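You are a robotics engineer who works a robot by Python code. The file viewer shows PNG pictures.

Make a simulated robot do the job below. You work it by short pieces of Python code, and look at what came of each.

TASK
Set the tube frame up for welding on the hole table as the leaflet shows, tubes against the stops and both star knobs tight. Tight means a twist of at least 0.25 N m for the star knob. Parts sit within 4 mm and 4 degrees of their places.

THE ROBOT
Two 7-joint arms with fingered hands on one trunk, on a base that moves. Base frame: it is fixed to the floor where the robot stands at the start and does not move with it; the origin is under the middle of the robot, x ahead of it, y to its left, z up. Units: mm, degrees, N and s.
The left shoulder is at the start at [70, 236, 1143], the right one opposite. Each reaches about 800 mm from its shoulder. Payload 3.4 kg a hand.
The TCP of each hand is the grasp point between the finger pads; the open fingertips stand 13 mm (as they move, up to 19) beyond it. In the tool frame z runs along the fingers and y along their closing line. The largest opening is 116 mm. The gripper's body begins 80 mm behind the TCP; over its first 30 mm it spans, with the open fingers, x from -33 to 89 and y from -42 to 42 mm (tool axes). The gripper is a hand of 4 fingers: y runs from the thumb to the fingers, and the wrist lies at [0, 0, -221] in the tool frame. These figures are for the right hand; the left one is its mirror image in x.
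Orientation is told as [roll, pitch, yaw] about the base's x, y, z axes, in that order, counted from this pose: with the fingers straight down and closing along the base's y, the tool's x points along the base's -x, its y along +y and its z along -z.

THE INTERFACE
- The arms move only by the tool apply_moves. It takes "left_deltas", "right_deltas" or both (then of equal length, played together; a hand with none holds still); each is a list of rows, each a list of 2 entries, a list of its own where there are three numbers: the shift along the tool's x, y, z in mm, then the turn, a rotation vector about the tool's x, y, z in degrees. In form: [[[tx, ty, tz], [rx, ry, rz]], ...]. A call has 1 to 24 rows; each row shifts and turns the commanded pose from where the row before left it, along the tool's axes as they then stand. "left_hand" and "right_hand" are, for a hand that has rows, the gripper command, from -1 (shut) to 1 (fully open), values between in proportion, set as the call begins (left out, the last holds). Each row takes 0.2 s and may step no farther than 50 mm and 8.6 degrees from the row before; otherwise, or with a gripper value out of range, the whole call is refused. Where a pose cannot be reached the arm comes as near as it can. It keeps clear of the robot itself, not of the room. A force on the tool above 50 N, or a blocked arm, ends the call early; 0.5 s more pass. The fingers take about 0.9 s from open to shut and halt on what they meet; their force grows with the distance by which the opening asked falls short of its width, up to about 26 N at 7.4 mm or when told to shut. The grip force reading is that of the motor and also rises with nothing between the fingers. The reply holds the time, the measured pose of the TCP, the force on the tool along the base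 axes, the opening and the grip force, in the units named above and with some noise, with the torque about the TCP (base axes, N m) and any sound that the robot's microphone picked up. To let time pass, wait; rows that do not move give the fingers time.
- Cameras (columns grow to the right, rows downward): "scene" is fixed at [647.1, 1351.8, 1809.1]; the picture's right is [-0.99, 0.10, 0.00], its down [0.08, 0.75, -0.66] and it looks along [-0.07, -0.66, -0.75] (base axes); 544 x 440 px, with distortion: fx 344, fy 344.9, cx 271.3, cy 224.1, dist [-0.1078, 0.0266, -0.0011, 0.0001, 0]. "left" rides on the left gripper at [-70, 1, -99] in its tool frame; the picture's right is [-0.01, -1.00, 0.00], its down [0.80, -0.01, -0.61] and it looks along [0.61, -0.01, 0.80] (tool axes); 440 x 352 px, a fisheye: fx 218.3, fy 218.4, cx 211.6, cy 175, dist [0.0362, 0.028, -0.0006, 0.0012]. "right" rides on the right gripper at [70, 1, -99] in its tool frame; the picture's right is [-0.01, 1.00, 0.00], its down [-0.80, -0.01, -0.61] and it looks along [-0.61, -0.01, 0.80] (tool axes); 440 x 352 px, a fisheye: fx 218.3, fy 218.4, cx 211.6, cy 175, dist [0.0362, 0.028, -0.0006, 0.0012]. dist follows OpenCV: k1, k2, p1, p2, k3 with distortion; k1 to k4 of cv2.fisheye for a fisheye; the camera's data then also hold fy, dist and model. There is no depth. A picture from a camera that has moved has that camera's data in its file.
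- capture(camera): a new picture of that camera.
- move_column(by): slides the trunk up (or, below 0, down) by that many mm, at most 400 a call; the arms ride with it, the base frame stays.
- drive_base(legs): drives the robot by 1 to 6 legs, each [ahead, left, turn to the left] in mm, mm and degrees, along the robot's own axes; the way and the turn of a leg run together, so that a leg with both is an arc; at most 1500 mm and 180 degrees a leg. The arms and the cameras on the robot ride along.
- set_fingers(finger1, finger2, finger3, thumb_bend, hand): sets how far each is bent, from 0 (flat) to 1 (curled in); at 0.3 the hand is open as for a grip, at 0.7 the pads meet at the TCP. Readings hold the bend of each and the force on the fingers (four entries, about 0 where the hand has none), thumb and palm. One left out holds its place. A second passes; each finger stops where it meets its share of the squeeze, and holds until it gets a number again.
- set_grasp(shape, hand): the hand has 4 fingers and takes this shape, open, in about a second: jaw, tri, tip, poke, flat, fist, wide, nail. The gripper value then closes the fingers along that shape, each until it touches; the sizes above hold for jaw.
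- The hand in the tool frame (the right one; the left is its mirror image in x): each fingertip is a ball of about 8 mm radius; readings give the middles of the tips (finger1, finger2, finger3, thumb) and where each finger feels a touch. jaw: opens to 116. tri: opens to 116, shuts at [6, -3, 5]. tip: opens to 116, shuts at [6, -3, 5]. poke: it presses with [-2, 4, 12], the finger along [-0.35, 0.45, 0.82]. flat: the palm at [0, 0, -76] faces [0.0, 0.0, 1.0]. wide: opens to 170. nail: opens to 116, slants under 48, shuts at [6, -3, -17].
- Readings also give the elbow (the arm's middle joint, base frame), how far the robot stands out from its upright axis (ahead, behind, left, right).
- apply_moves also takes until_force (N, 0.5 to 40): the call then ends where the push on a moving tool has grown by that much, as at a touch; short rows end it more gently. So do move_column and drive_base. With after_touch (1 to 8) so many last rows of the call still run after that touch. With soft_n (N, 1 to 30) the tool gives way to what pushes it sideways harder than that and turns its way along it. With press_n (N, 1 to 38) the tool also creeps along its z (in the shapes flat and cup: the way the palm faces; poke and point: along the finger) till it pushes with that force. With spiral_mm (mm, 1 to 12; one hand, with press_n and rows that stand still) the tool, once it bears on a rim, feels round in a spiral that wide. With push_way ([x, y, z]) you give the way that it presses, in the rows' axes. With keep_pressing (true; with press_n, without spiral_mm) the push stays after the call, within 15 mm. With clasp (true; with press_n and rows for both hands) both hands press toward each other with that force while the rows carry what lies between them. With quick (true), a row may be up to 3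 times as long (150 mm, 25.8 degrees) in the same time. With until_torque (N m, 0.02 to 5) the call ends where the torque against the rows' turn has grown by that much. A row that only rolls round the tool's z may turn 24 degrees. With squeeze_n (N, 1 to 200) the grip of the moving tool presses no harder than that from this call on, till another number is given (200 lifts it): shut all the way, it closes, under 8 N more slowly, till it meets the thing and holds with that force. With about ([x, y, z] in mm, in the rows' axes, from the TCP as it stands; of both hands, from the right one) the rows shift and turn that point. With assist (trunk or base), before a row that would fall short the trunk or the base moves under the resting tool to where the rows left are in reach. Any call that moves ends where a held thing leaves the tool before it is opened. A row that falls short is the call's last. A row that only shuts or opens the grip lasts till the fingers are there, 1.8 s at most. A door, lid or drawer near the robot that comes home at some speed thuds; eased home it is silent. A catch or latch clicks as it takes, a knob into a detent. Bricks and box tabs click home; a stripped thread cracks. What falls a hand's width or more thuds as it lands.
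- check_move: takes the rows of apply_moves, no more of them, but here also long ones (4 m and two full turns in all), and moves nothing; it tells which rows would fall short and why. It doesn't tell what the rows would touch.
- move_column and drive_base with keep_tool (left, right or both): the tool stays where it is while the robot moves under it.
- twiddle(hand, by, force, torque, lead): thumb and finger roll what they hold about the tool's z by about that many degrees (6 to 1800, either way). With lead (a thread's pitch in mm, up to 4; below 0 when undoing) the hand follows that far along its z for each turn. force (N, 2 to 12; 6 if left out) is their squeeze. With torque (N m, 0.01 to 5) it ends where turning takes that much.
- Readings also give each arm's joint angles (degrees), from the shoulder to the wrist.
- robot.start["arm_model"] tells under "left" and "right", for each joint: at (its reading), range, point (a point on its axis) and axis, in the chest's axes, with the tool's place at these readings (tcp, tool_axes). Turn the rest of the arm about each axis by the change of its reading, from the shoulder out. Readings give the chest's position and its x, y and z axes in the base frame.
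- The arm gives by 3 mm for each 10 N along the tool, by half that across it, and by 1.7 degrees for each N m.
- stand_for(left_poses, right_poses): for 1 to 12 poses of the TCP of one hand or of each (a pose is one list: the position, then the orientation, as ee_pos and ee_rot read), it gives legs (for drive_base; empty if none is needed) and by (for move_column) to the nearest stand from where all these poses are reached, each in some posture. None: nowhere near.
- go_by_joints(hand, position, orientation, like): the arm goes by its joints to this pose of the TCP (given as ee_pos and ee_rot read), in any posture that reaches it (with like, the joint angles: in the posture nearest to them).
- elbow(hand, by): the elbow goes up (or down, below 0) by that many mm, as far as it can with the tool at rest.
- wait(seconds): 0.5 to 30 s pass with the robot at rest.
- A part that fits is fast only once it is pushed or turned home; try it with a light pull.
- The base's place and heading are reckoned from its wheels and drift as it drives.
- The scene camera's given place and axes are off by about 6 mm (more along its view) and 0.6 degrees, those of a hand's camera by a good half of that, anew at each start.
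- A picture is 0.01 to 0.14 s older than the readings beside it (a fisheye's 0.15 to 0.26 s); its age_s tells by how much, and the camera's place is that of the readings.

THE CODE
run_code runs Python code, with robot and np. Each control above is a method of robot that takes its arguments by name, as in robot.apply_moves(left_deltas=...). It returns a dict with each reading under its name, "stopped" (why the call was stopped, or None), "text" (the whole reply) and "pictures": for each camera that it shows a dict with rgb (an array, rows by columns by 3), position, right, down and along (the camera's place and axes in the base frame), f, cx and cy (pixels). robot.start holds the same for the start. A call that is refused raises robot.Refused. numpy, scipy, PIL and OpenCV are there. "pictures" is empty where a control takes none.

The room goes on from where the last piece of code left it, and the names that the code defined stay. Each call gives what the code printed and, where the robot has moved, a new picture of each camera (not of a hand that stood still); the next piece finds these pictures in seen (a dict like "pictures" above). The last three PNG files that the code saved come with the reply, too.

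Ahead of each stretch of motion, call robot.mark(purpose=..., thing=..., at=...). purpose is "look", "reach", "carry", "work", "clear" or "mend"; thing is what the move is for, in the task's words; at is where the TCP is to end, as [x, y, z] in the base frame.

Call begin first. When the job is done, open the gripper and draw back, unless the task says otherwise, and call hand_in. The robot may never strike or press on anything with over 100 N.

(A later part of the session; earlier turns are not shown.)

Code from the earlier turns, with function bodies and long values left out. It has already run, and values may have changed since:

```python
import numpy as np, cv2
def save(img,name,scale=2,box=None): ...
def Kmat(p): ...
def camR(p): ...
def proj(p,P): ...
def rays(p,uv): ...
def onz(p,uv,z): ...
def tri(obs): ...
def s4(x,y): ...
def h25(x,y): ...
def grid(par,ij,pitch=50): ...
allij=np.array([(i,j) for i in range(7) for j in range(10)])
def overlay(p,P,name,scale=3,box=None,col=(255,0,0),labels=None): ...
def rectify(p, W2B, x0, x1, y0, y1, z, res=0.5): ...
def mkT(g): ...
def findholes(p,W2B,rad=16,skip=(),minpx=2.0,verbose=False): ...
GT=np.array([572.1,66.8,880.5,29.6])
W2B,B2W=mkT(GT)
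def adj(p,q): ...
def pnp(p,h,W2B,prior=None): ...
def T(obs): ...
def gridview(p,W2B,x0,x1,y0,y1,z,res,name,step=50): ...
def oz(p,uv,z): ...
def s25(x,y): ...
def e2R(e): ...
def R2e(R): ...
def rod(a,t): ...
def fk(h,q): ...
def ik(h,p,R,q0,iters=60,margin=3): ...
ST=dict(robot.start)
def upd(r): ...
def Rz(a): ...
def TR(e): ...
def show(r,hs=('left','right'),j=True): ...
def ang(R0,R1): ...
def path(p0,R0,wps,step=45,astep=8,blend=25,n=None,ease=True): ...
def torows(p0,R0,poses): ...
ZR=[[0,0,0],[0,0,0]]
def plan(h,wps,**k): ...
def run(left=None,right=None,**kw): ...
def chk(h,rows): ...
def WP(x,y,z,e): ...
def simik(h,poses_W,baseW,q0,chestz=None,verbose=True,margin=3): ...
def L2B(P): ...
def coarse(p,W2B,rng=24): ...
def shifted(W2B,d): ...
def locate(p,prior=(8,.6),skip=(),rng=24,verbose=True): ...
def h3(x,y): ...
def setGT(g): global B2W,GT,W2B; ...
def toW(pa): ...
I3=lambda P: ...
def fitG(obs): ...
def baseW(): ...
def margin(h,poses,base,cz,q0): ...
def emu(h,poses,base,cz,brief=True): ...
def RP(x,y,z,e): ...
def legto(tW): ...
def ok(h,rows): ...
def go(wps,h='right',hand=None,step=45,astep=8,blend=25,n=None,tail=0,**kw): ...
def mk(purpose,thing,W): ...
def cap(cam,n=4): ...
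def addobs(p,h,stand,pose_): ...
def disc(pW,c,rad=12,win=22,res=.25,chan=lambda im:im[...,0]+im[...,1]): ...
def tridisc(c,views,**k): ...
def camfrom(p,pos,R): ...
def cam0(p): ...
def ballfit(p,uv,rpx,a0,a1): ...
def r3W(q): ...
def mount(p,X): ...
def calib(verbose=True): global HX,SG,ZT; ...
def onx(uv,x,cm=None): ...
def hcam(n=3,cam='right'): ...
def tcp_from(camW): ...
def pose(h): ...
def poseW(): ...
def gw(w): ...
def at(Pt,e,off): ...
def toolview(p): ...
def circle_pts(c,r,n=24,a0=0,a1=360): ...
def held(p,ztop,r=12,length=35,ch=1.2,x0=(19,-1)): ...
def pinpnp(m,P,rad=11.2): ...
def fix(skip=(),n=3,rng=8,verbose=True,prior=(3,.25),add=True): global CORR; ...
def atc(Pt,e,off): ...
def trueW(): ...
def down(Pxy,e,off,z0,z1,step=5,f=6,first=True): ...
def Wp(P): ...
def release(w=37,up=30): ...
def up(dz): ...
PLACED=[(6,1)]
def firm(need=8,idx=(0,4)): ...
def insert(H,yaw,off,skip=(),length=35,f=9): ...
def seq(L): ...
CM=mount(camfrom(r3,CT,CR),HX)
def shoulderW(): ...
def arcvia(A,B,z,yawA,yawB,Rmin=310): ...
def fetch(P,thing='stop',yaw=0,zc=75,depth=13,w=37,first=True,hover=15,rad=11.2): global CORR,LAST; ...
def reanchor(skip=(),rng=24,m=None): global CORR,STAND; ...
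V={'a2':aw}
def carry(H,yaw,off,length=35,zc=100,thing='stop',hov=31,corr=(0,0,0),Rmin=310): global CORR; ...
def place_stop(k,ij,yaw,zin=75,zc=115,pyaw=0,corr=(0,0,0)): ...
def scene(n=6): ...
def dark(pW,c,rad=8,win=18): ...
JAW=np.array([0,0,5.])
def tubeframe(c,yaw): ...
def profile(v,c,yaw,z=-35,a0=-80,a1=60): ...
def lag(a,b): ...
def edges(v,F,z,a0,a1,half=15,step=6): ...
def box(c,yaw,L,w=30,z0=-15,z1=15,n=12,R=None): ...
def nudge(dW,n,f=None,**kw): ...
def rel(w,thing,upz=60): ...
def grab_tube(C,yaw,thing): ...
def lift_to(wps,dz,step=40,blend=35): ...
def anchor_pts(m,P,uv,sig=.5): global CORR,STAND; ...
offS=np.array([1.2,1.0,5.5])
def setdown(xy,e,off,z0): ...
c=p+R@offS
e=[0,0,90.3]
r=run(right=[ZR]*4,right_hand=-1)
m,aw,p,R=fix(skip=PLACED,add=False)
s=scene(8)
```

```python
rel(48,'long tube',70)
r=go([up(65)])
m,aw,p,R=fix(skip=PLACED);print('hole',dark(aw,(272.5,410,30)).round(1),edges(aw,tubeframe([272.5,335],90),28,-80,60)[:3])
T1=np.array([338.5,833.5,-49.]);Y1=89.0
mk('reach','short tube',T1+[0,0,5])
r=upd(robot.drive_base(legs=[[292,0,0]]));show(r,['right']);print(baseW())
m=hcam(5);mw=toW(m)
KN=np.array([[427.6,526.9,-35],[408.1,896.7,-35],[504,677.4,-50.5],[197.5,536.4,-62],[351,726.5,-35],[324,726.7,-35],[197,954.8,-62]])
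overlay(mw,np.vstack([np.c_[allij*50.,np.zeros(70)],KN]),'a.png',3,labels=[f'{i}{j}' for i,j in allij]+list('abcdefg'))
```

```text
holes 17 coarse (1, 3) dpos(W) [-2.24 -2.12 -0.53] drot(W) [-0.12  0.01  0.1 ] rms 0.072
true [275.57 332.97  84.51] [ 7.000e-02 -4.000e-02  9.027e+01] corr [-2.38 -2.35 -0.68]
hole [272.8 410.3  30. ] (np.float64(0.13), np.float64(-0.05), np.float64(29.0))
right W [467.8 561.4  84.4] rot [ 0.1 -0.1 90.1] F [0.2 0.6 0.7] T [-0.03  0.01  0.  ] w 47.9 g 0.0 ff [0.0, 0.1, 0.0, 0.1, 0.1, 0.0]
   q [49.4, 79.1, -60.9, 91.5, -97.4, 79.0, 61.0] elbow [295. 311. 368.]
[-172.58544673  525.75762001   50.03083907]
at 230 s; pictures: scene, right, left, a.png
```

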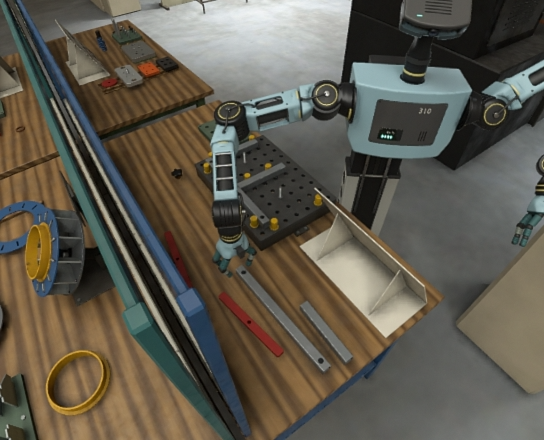

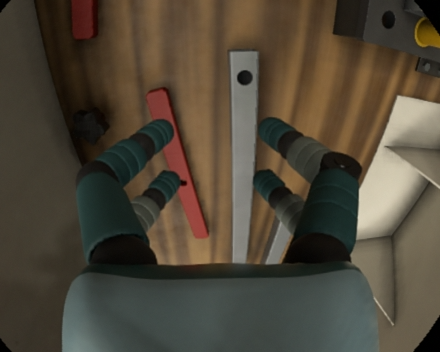

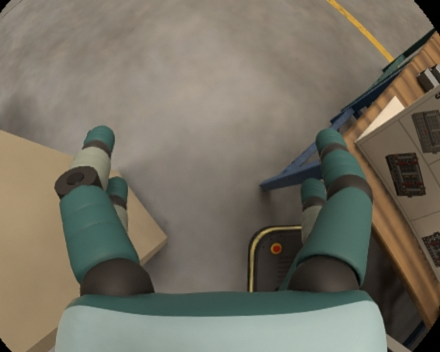

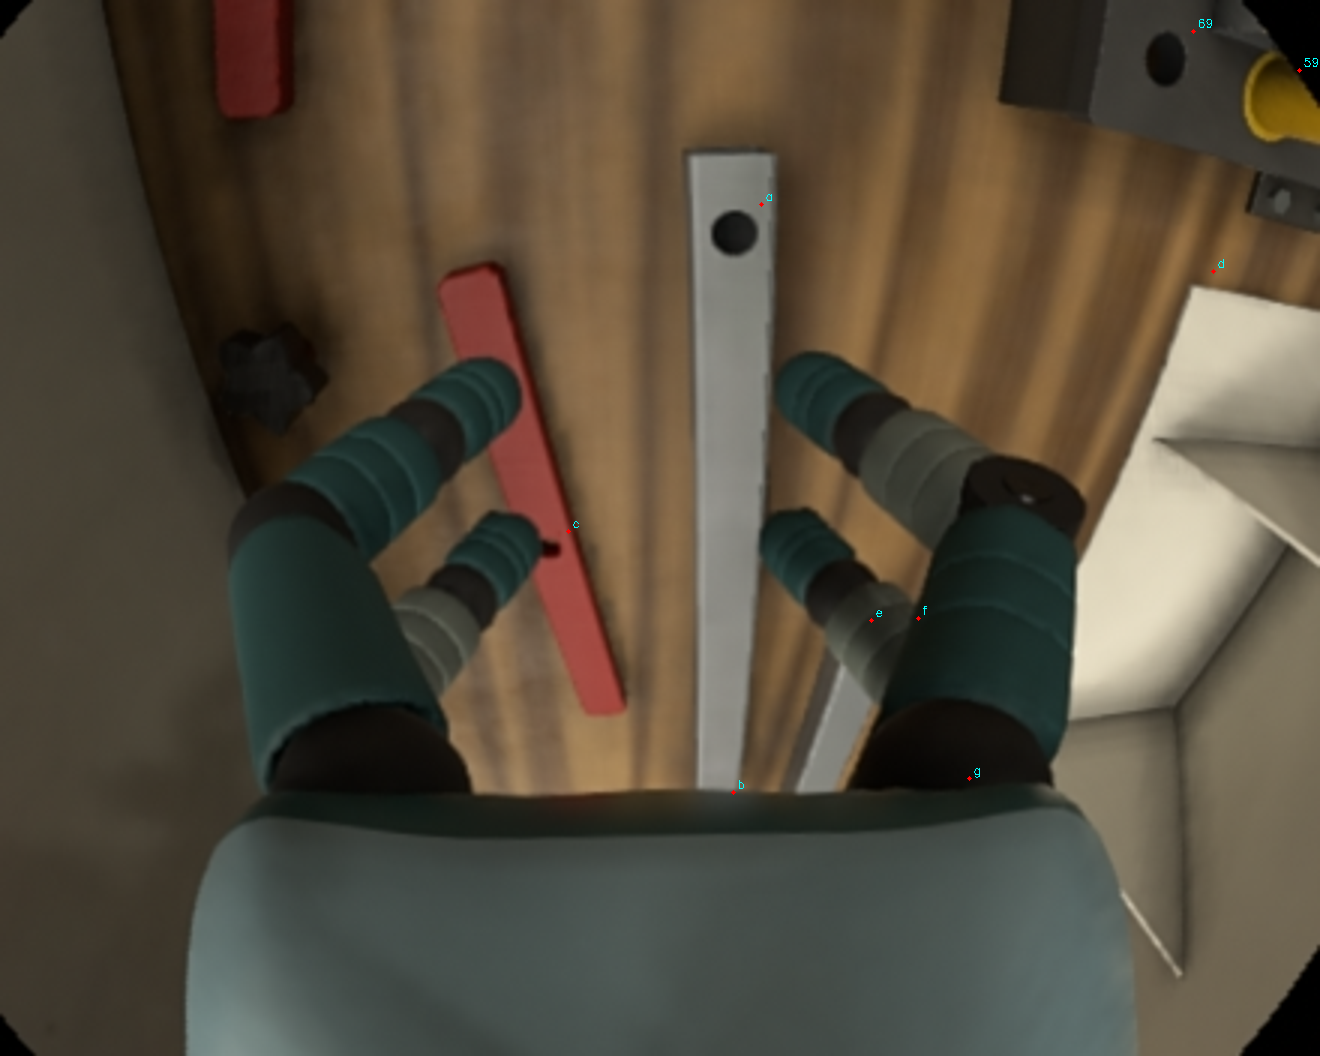

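```python
aw=anchor_pts(m,[[300,450,0],[427.6,526.9,-35],[504,677.4,-50.5],[197.5,536.4,-62]],[h3(1165,59),h3(734.5,233),h3(550,548.5),h3(1192,286)]);V['B1']=aw
print('knob2',tri([(aw,h3(269,376)),(V['B0'],h3(541,764))]))
print('panel foot',onz(aw,[h3(104,5),h3(160,250),h3(243,485)],-65).round(1))
print('strap ends',onz(aw,[h3(468,277),h3(605,714),h3(250,117)],-50.5).round(1))
a2=dict(aw);a2['rgb']=np.clip(aw['rgb']*1.8,0,255).astype(np.uint8)
gridview(a2,I3,440,700,440,840,-50.5,.32,'a.png',step=20)
r=go([atc([370,770,60],[0,0,Y1],JAW),atc(T1+[0,0,65],[0,0,Y1],JAW)],blend=40);show(r,['right'])
m=hcam(4);mw=toW(m);V['hov1']=mw
print(edges(mw,tubeframe(T1,Y1),-36,-80,95)[:3])
gridview(mw,I3,280,460,730,960,-35,.25,'b.png',step=10)
```

```text
shift [ 0.95 13.38 -0.07] [-0.    0.    0.1  -0.04  0.08 -0.  ] res [-0.  -0.2 -0.3  0.   0.4 -0.2  0.1  1. ]
base [-181.   514.6   50.1]
knob2 (array([613.23239118, 575.75814052, -37.06169864]), [array([0.1, 1.3]), array([-0.7, -0.4])])
panel foot [[668.7 413.7 -65. ]
 [670.3 519.2 -65. ]
 [668.7 645.4 -65. ]]
strap ends [[525.  544.5 -50.5]
 [484.2 811.4 -50.5]
 [601.9 472.9 -50.5]]
right W [336.6 831.6  21.8] rot [-0.1 -0.1 89.1] F [ 0.4  0.5 -0.9] T [0.02 0.02 0.01] w 47.9 g 0.0 ff [0.1, 0.0, 0.0, 0.0, 0.0, 0.0]
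   q [61.1, 24.6, -68.2, 58.2, -116.8, 83.1, 80.9] elbow [260. 534. 288.]
  > right joints allow a turn about the tool's z of: [90.0, -250.0]
(np.float64(4.9), np.float64(-0.1), np.float64(26.9))
at 233 s; pictures: scene, right, a.png, b.png
```

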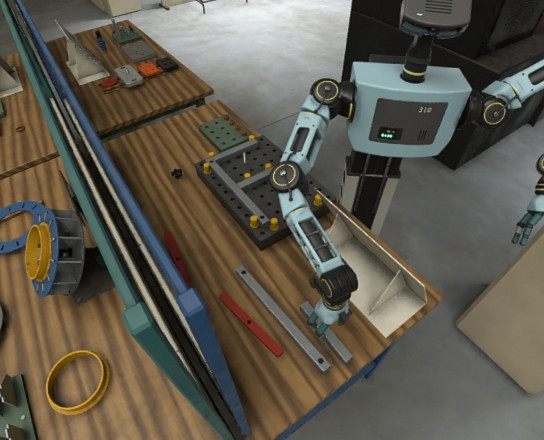

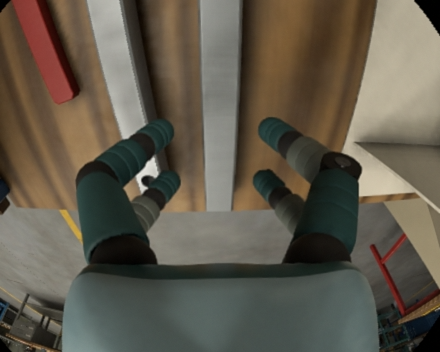

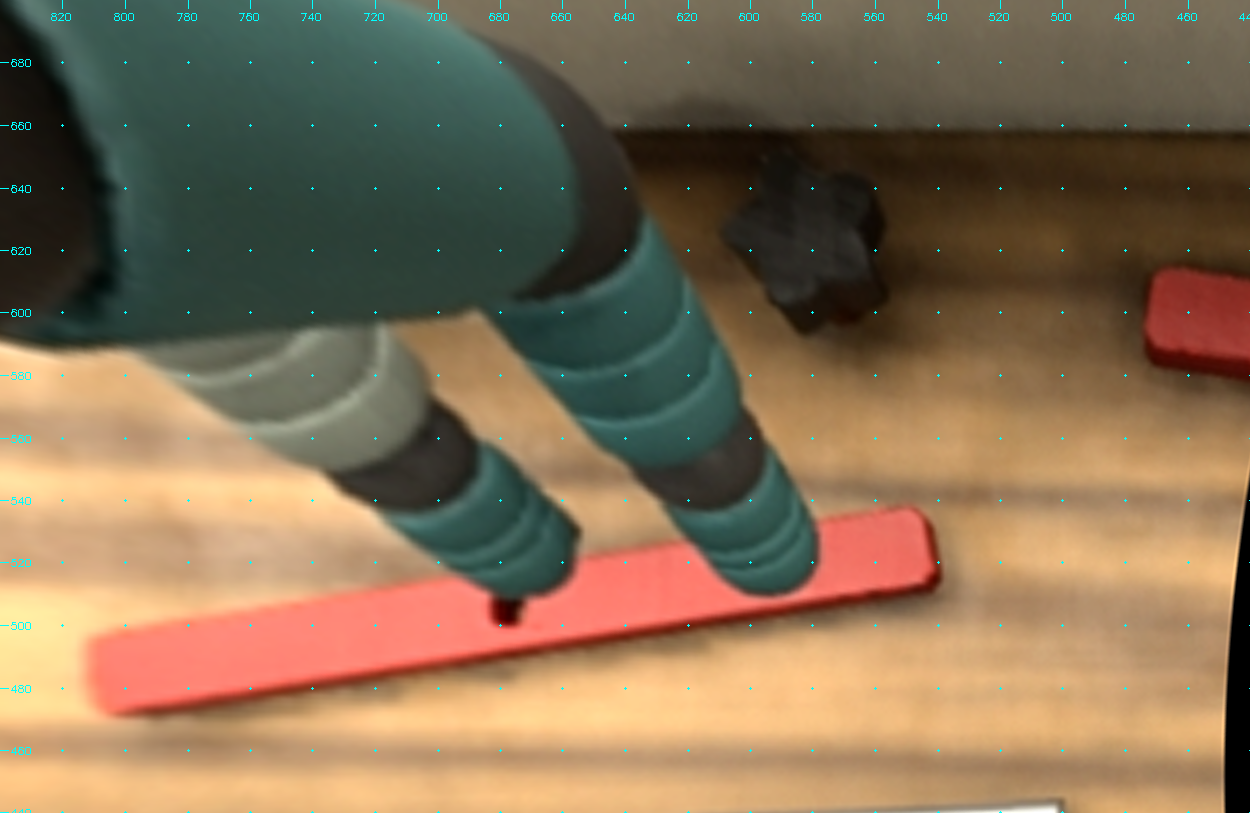

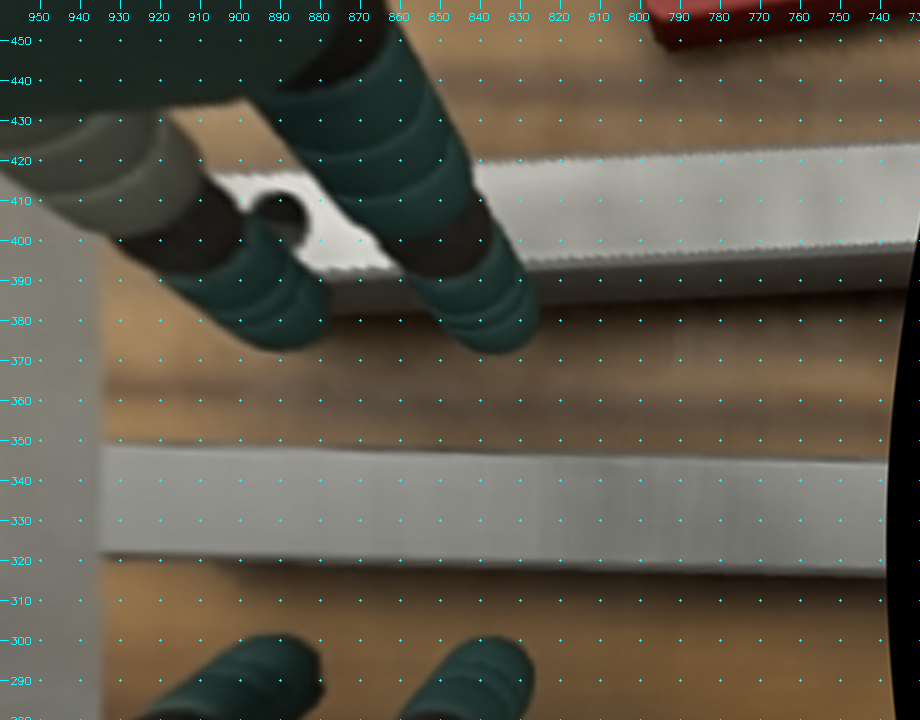

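```python
CORR=(np.array([5.3,6.3,-1.]),np.eye(3))
offS=grab_tube(T1,Y1,'short tube');print(ST['right_elbow'],B2W(ST['right_elbow']).round())
mk('carry','short tube',[150,422.5,20])
lift_to([WP(345,720,85,[0,0,110]),WP(345,640,95,[0,0,150])],115)
```

```text
grip [24.3, 22.6, 23.3, 0.0, 24.1, 0.1] 26.3 centre in tool [-1.   0.2  4.9]
[499.6, 687.6, 1153.8] [242. 548. 269.]
right W [344.8 642.2  96.3] rot [-2.000e-01  1.000e-01  1.498e+02] F [ 0.9 -0.9 -4.6] T [-0.01 -0.    0.02] w 26.4 g 26.3 ff [24.5, 23.2, 23.1, 0.0, 24.6, 0.1]
   q [55.0, 69.3, -65.3, 108.3, -104.0, 85.6, 27.0] elbow [300. 337. 347.]
  > right joints allow a turn about the tool's z of: [140.0, -200.0]
at 241 s; pictures: scene, right
```

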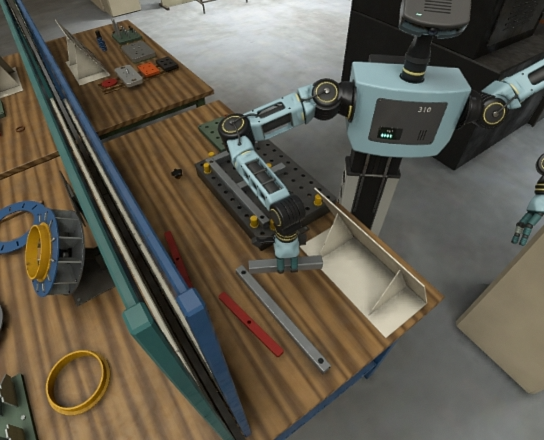

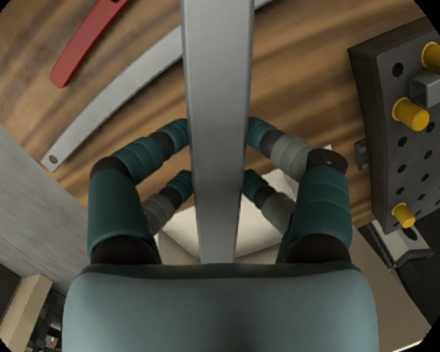

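```python
r=go([WP(385,575,95,[0,0,175])]);show(r,['right'])
r=upd(robot.drive_base(legs=[[-290,0,0]]));show(r,['right'])
m,aw=reanchor(skip=PLACED)
E=edges(toolview(m),I3,offS[2]-13,-90,80);print(E[:3])
overlay(toW(m),np.c_[allij*50.,np.zeros(70)],'a.png',2.5)
```

```text
right W [385.1 573.2  93.3] rot [ -0.2  -0.2 174.8] F [ 0.9  0.4 -4.2] T [ 0.01 -0.01 -0.01] w 26.4 g 26.3 ff [24.0, 23.5, 23.6, 0.0, 23.9, 0.0]
   q [51.8, 81.6, -65.0, 107.6, -98.8, 79.2, -9.4] elbow [283. 288. 376.]
  > right joints allow a turn about the tool's z of: [180.0, -160.0]
right W [198.2 345.4  94. ] rot [-2.000e-01 -1.000e-01  1.744e+02] F [-0.3 -0.2 -5.7] T [0.   0.   0.01] w 26.4 g 26.3 ff [24.0, 23.4, 23.4, 0.1, 23.9, 0.1]
   q [51.8, 81.6, -65.0, 107.6, -98.8, 79.2, -9.2] elbow [ 94.  63. 376.]
holes 17 coarse (-7, -10) dpos(W) [ 5.95 10.98 -0.76] drot(W) [-0.06  0.05  0.33] rms 0.144
shift [ -1.81 -11.82  -0.32   0.51]
base [-363.3  298.8   49.9]
(np.float64(0.14), np.float64(0.48), np.float64(28.3))
at 245 s; pictures: scene, right, left, a.png
```

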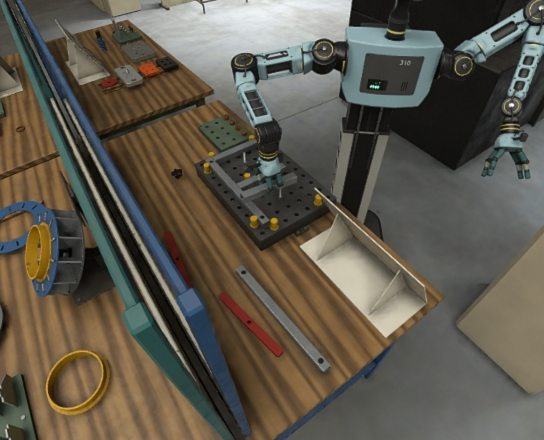

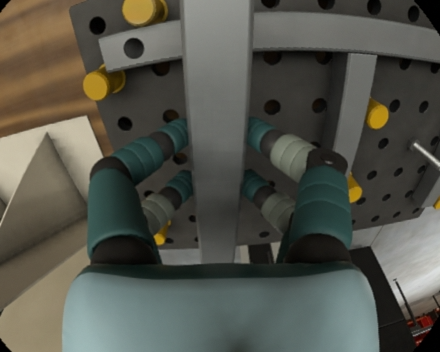

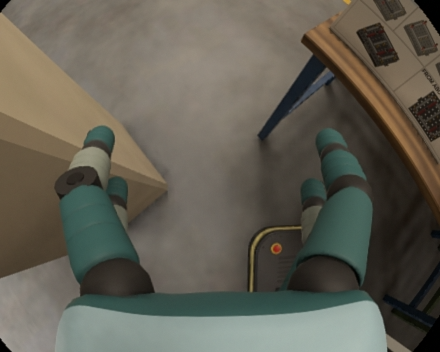

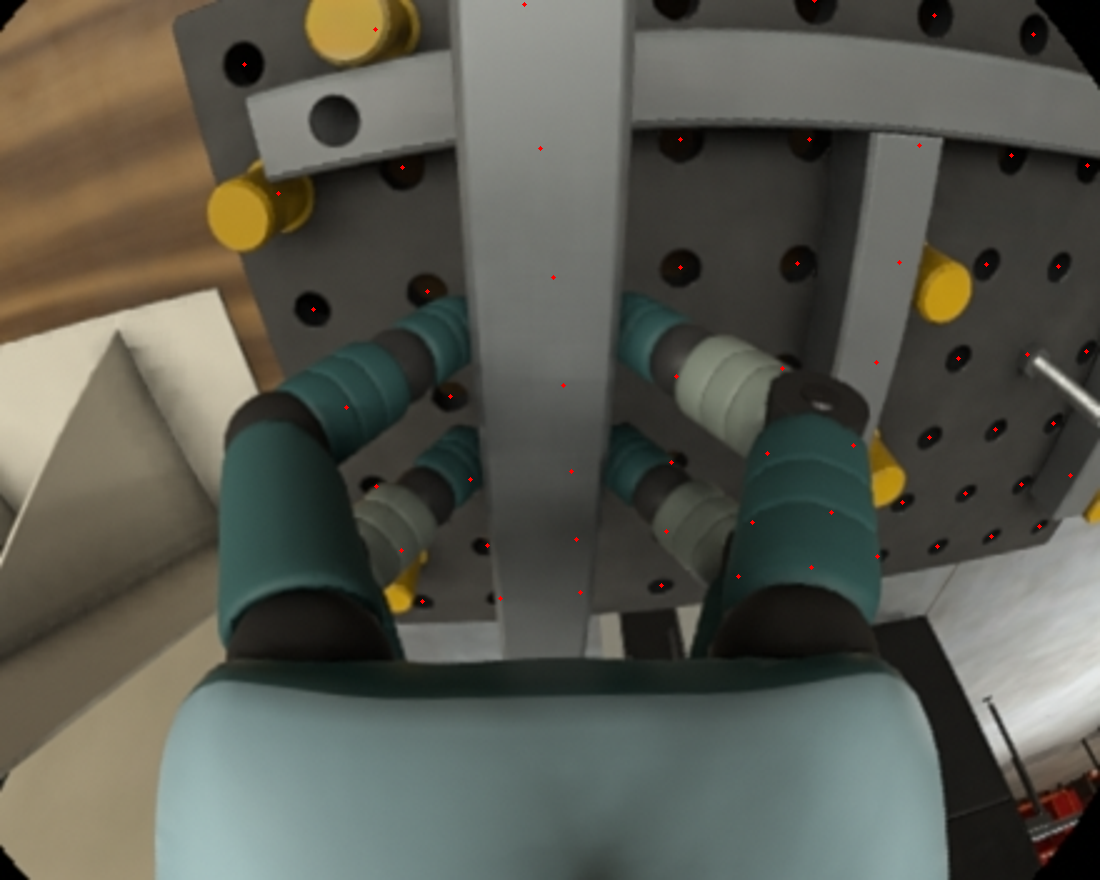

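```python
dy=-.5;offS=np.array([-1.,.6,4.9]);e=[0,0,180-dy]
r=go([atc([146,412,88],e,offS),atc([143,417,55],e,offS)],blend=20);show(r,['right'])
m,aw,p,R=fix(skip=PLACED);c=p+R@offS;print('tube centre',c.round(2),edges(aw,tubeframe(c,180),c[2]+13,-80,90)[:3])
s=scene(6);overlay(s,box(c,180,214),'a.png',9,(230,160,340,250))
```

```text
right W [143.7 418.2  60.2] rot [  -0.     0.  -179.4] F [-0.3  0.5 -4.9] T [0.01 0.02 0.03] w 26.4 g 25.7 ff [24.1, 23.4, 23.3, 0.0, 23.9, 0.0]
   q [50.3, 69.0, -67.1, 110.2, -107.8, 80.8, -1.0] elbow [116. 120. 338.]
  > right joints allow a turn about the tool's z of: [170.0, -170.0]
holes 14 coarse (0, -2) dpos(W) [-0.01 -0.01 -1.59] drot(W) [ 0.06  0.15 -0.12] rms 0.213
true [143.38 418.51  58.75] [-9.000e-02 -1.200e-01 -1.795e+02] corr [-0.3   0.26 -1.4 ]
tube centre [142.37 417.91  53.86] (np.float64(-0.46), np.float64(0.74), np.float64(28.5))
at 247 s; pictures: scene, right, a.png
```

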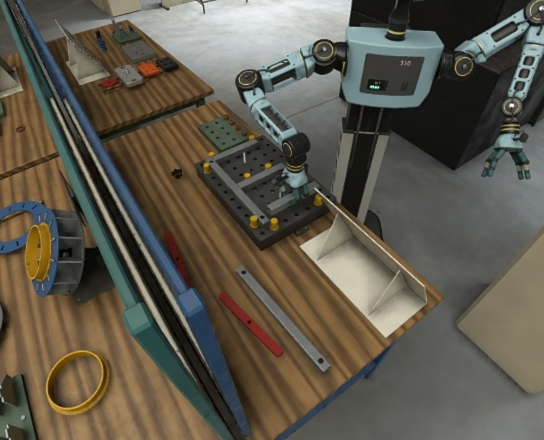

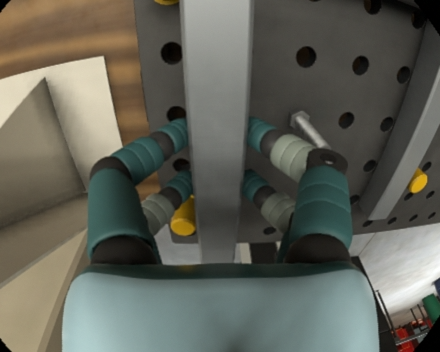

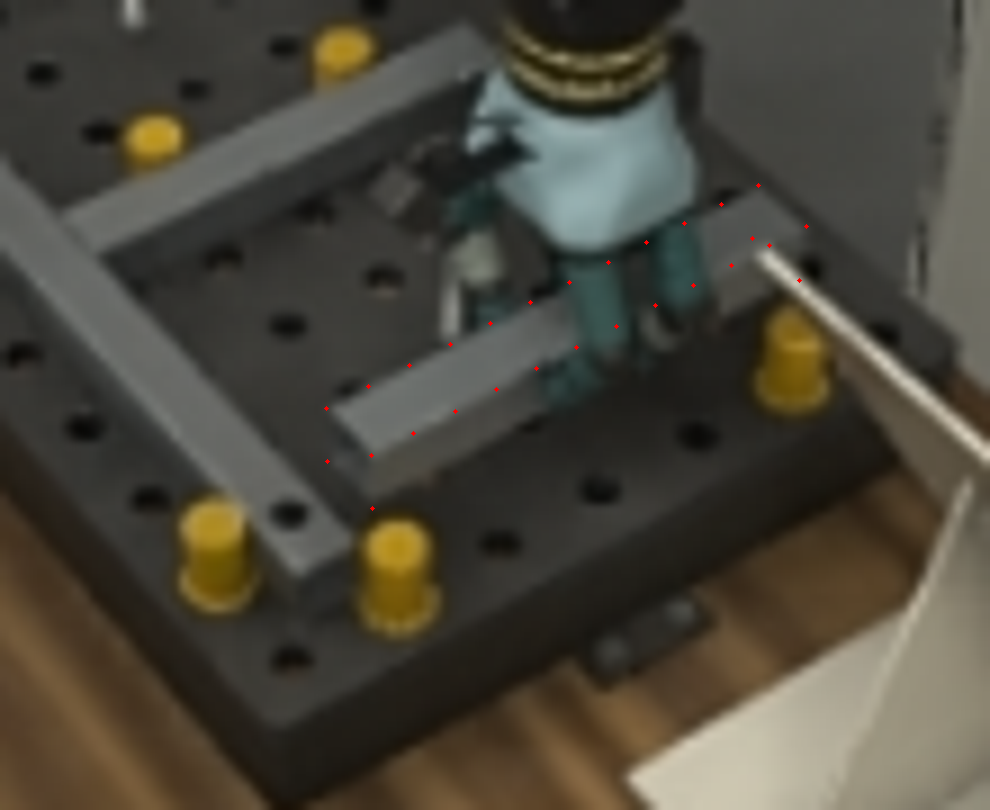

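```python
setdown([146,419],e,offS,50)
mk('work','short tube against the stops',[151,423,20])
nudge([0,1.5,0],6,f=6)
nudge([1.5,0,0],7,f=6)
m,aw,p,R=fix(skip=PLACED);c=p+R@offS;print('tube centre',c.round(2),edges(aw,tubeframe([150,422.5],180),28,-80,90)[:3])
```

```text
None [-0.2 -0.3 -1.9] [147.  418.   19.5]
stopped in row 6 (right hand): the force on the tool changed by as much as was asked; the commanded pose now lies on the row's line, as far along as the tool got F [-1.  -3.2 -3.3] T [-0.09  0.08 -0.08] p [148.4 425.7  19.9]
stopped in row 7 (right hand): the force on the tool changed by as much as was asked; the commanded pose now lies on the row's line, as far along as the tool got F [-1.4 -1.1 -1.8] T [-0.04  0.05 -0.01] p [152.3 423.3  18.1]
holes 5 coarse (0, -1) dpos(W) [-0.45  0.15  0.49] drot(W) [ 0.01  0.03 -0.04] rms 0.08
true [152.12 423.29  20.07] [   0.19   -0.39 -179.82] corr [-0.5   0.24  0.52]
tube centre [151.09 422.67  15.18] (np.float64(-0.37), np.float64(-0.16), np.float64(30.1))
at 253 s; pictures: scene, right
```

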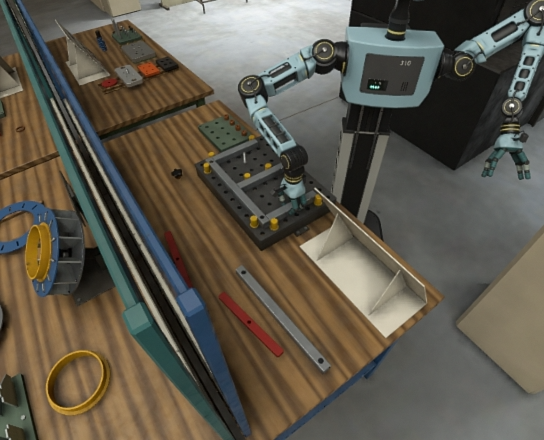

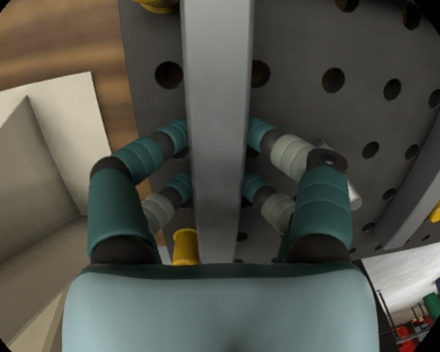

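```python
rel(42,'short tube',70)
TA=np.array([417.9,711.8,-49.]);YA=93.0;GA=TA-45*(Rz(YA)@[1,0,0])
mk('reach','long tube',GA+[0,0,5]);CORR=(np.zeros(3),np.eye(3))
r=go([up(72),WP(245,395,90,[0,0,YA])],blend=25);show(r,['right'])
m,aw,p,R=fix(skip=PLACED);V['overL']=aw
gridview(aw,I3,170,320,300,470,30,.2,'a.png',step=10)
print(emu('right',seq([(232,93,95,58),(100,150,90,80),(20,180,75,90),(25,180,20,90),(25,180,80,90),(60,0,90,140),(0,-289,40,180),(0,-289,-23,180),(0,-289,90,180),(70,0,110,180),(253,410,110,180),(253,410,48,180),(253,410,110,180),(60,0,100,180),(0,-121,-23,180),(0,-121,90,180),(9,40,90,180),(9,40,48,180),(80,200,110,180),(9,410,48,180)]),(-335,355,15),1293))
r=upd(robot.drive_base(legs=[[290,0,0]]));show(r,['right']);print(baseW())
m=hcam(5);mw=toW(m)
KN=np.array([[427.6,526.9,-35],[408.1,896.7,-35],[504,677.4,-50.5],[197.5,536.4,-62],[525,544.5,-50.5],[484.2,811.4,-50.5]])
overlay(mw,KN,'b.png',3,labels=list('abcdefg'))
```

```text
right W [246.2 395.4  90.6] rot [ 0.   0.1 93.2] F [0.1 0.3 0.6] T [-0.01  0.02  0.  ] w 42.2 g 0.0 ff [0.1, 0.1, 0.0, 0.0, 0.0, 0.1]
   q [50.7, 69.3, -58.0, 92.9, -103.3, 85.3, 66.9] elbow [116. 120. 342.]
  > right joints allow a turn about the tool's z of: [100.0, -240.0]
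holes 11 coarse (3, 3) dpos(W) [-1.35 -0.87 -1.15] drot(W) [0.04 0.22 0.71] rms 0.112
true [243.59 394.54  89.55] [2.500e-01 9.000e-02 9.395e+01] corr [-2.65 -0.88 -1.08]
every row is in reach
right W [434.2 618.3  90.5] rot [ 0.   0.2 93.4] F [-0.7 -0.3  0.3] T [-0.02  0.03 -0.01] w 42.2 g 0.0 ff [0.0, 0.1, 0.0, 0.0, 0.0, 0.0]
   q [50.8, 69.3, -58.0, 92.8, -103.3, 85.3, 66.8] elbow [304. 339. 344.]
[-182.30058176  520.48218169   49.82200868]
at 261 s; pictures: scene, right, left, a.png, b.png
```

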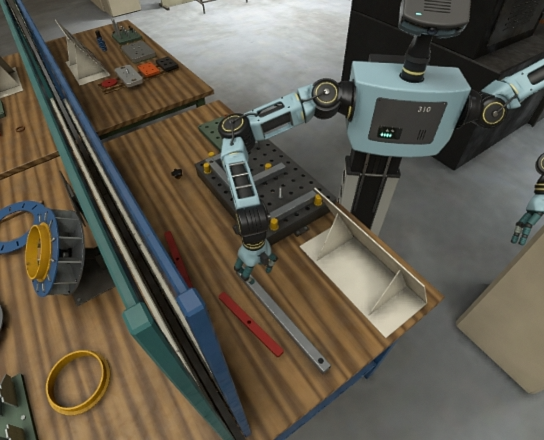

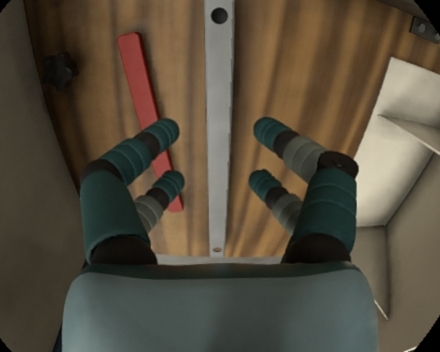

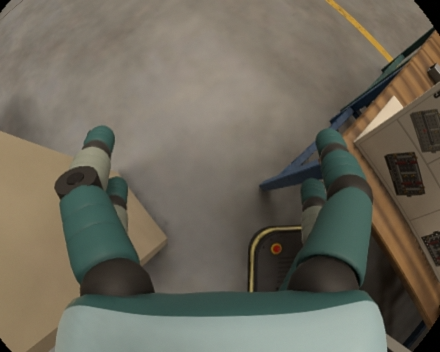

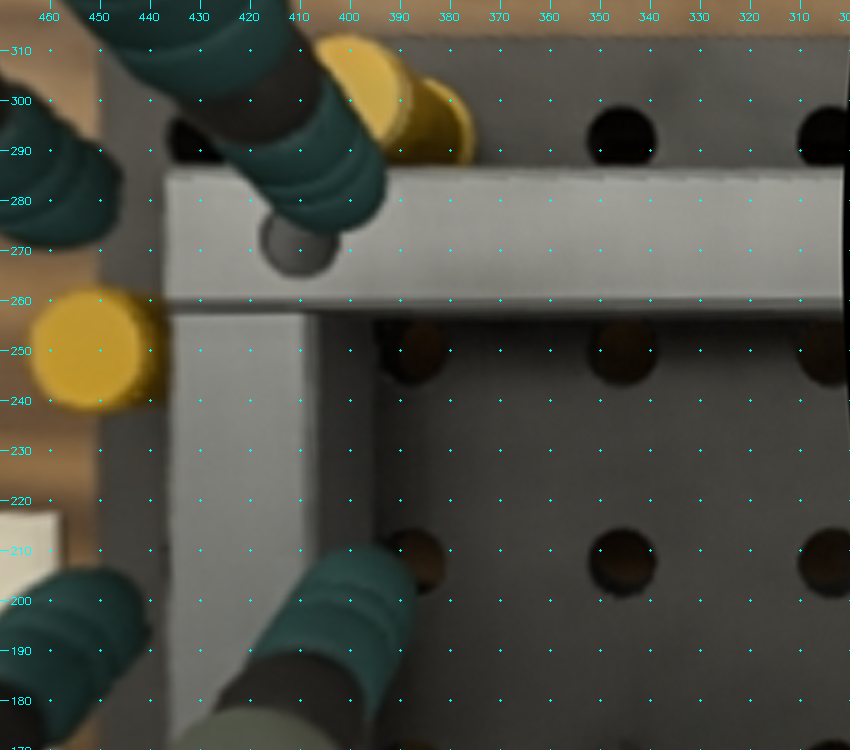

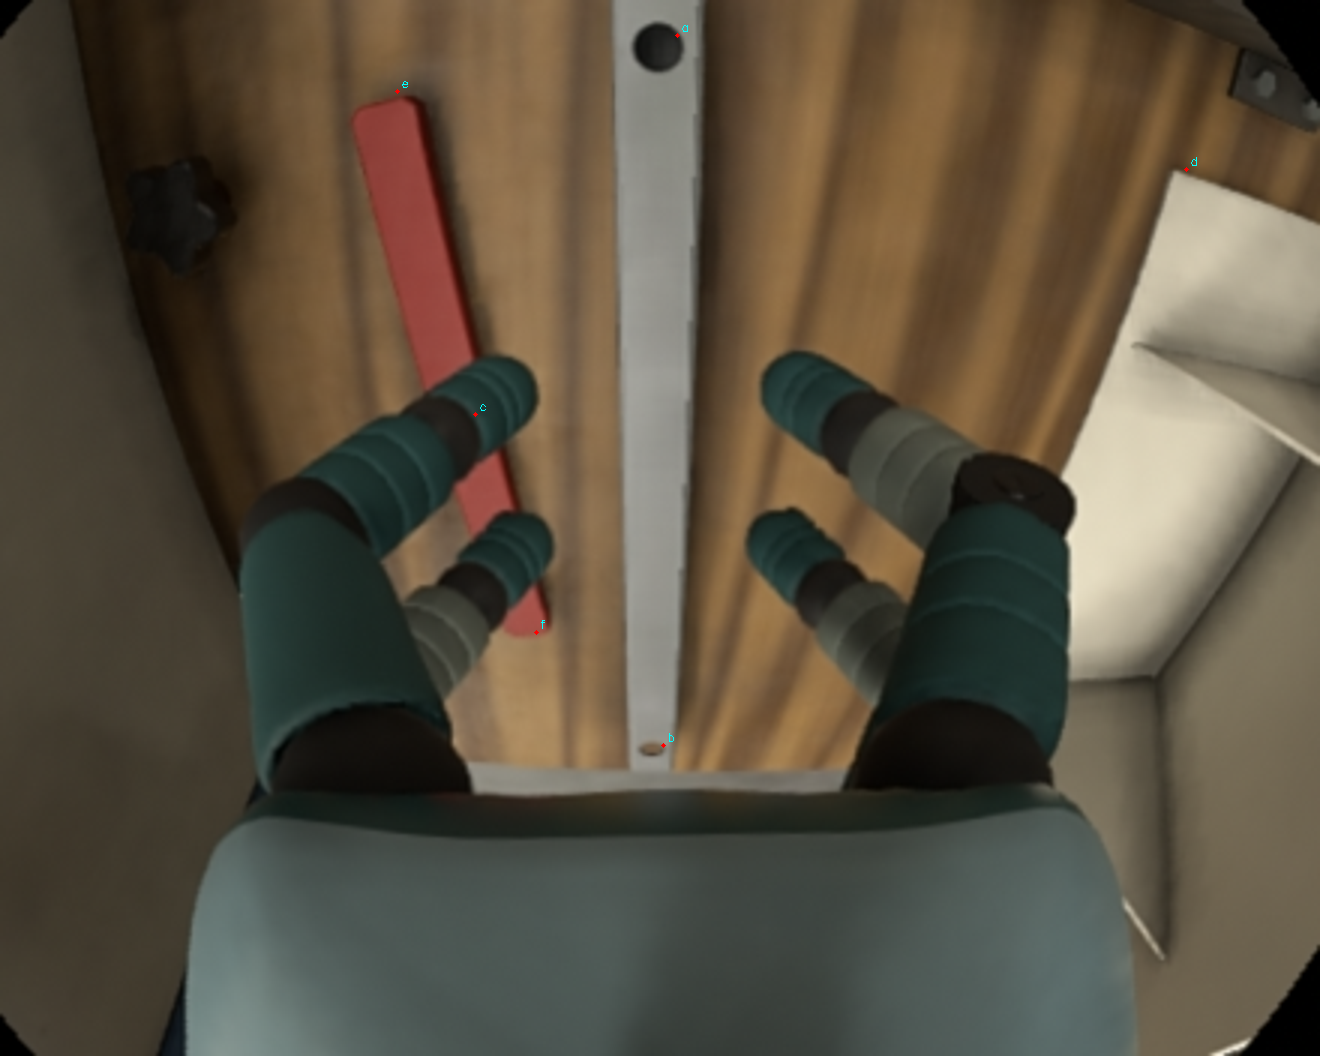

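```python
aw=anchor_pts(m,[[427.6,526.9,-35],[408.1,896.7,-35],[197.5,536.4,-62],[525,544.5,-50.5],[484.2,811.4,-50.5]],[h3(658,47),h3(651,748.5),h3(1173,171),h3(381,106),h3(528,635)]);V['B2']=aw
p,R=tcp_from(aw);CORR=(p-poseW()[0],np.eye(3));print(CORR[0])
print('knob2',tri([(aw,h3(173,214)),(V['B1'],h3(265,378)),(V['B0'],h3(541,766))]))
r=go([atc(GA+[0,0,75],[0,0,YA],JAW),atc(GA+[0,0,45],[0,0,YA],JAW)],hand=gw(52),blend=25);show(r,['right'])
m=hcam(4);p,R=trueW();mw=camfrom(m,p+R@CM['position'],R@camR(CM));V['hovA']=mw
print(edges(mw,tubeframe(GA,YA),-36,-80,95)[:3],'strap hole',dark(mw,(504,677.4,-50.5),rad=5.5).round(1))
overlay(mw,KN,'b.png',3,labels=list('abcdefg'))
```

```text
shift [5.94 6.63 0.25] [-0.    0.    0.43  0.02  0.04  0.  ] res [-0.7 -0.1  1.3 -0.2  0.   0.4  0.3 -0.2 -0.2  0.4]
base [-188.6  518.7   49.6]
[-0.04718868  0.06674787  0.47303493]
knob2 (array([612.96527964, 575.16766411, -35.00468161]), [array([-0.4,  0.8]), array([0.8, 1. ]), array([-1. , -0.4])])
right W [420.3 664.8   1.6] rot [ 0.1  0.1 93. ] F [-0.2 -0.3  0.6] T [ 0.02 -0.   -0.01] w 51.4 g 0.1 ff [0.0, 0.0, 0.1, 0.1, 0.0, 0.1]
   q [48.5, 53.9, -62.4, 77.6, -111.3, 77.9, 66.6] elbow [294. 397. 297.]
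  > right joints allow a turn about the tool's z of: [110.0, -240.0]
(np.float64(2.22), np.float64(-0.44), np.float64(28.5)) strap hole [502.6 674.8 -50.5]
at 262 s; pictures: scene, right, b.png
```

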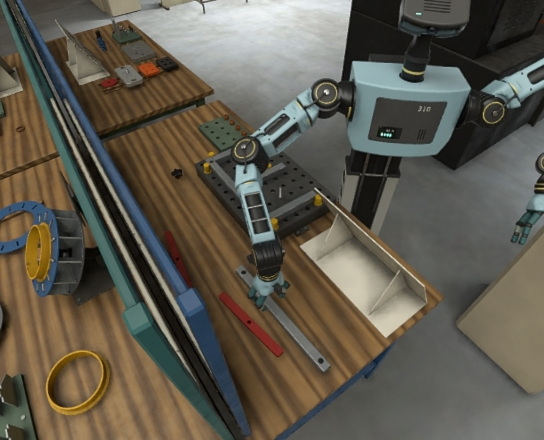

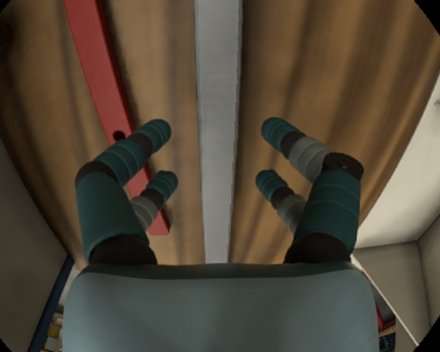

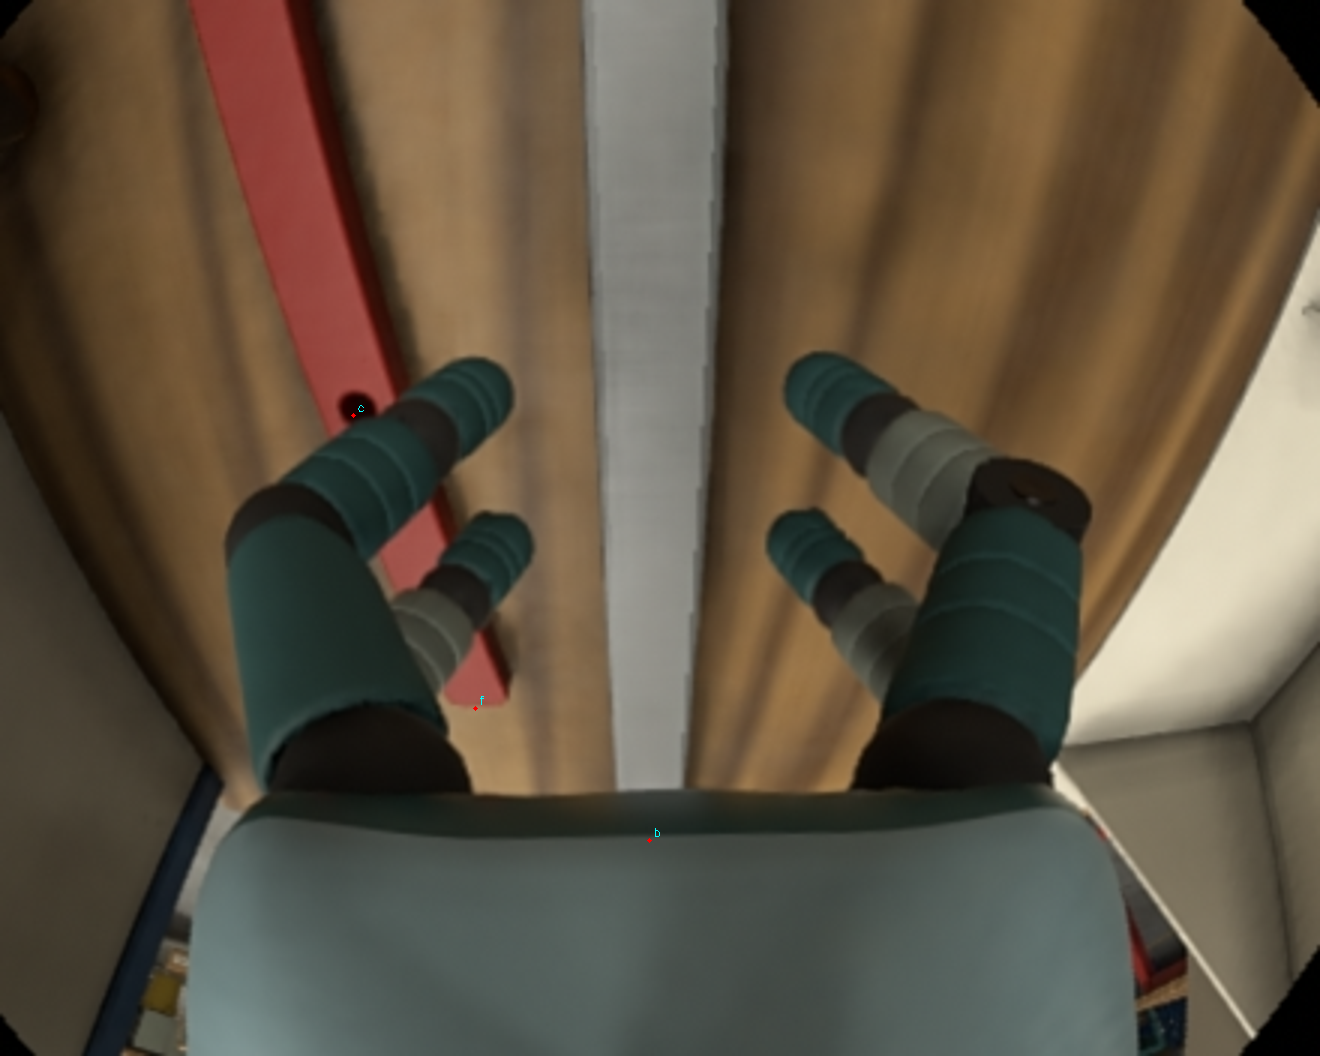

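```python
CORR=(CORR[0]+[1.7,2.6,0],np.eye(3))
o=grab_tube(GA,YA-.2,'long tube')
m=hcam(4);p,R=trueW();mw=camfrom(m,p+R@CM['position'],R@camR(CM))
hh=dark(mw,(504,677.4,-50.5),rad=5.5);print(edges(mw,tubeframe(GA,YA),-36,-70,80)[:3],'strap hole',hh.round(1),p.round(1))
overlay(mw,KN,'b.png',3,labels=list('abcdefg'));GRA=(p,R,mw)
mk('carry','long tube',[28,180,20])
lift_to([WP(432,635,100,[0,0,YA])],110,step=35)
s=scene(6);p,R=trueW();save(s['rgb'],'a.png',6,(200,200,380,400))
```

```text
grip [24.2, 23.3, 23.8, 0.0, 24.2, 0.0] 26.9 centre in tool [ 1.7 -1.5  5. ]
(np.float64(2.03), np.float64(-0.48), np.float64(29.2)) strap hole [503.6 676.8 -50.5] [418.1 667.8 -45.1]
right W [434.5 635.9 100.3] rot [ 0.   0.8 93. ] F [ 0.5  0.4 -8.3] T [-0.35  0.   -0.01] w 26.9 g 26.4 ff [25.7, 22.1, 22.5, 0.1, 25.3, 0.0]
   q [53.7, 64.0, -57.3, 88.4, -105.3, 89.3, 66.5] elbow [301. 361. 333.]
  > right joints allow a turn about the tool's z of: [110.0, -240.0]
at 267 s; pictures: scene, right, b.png, a.png
```

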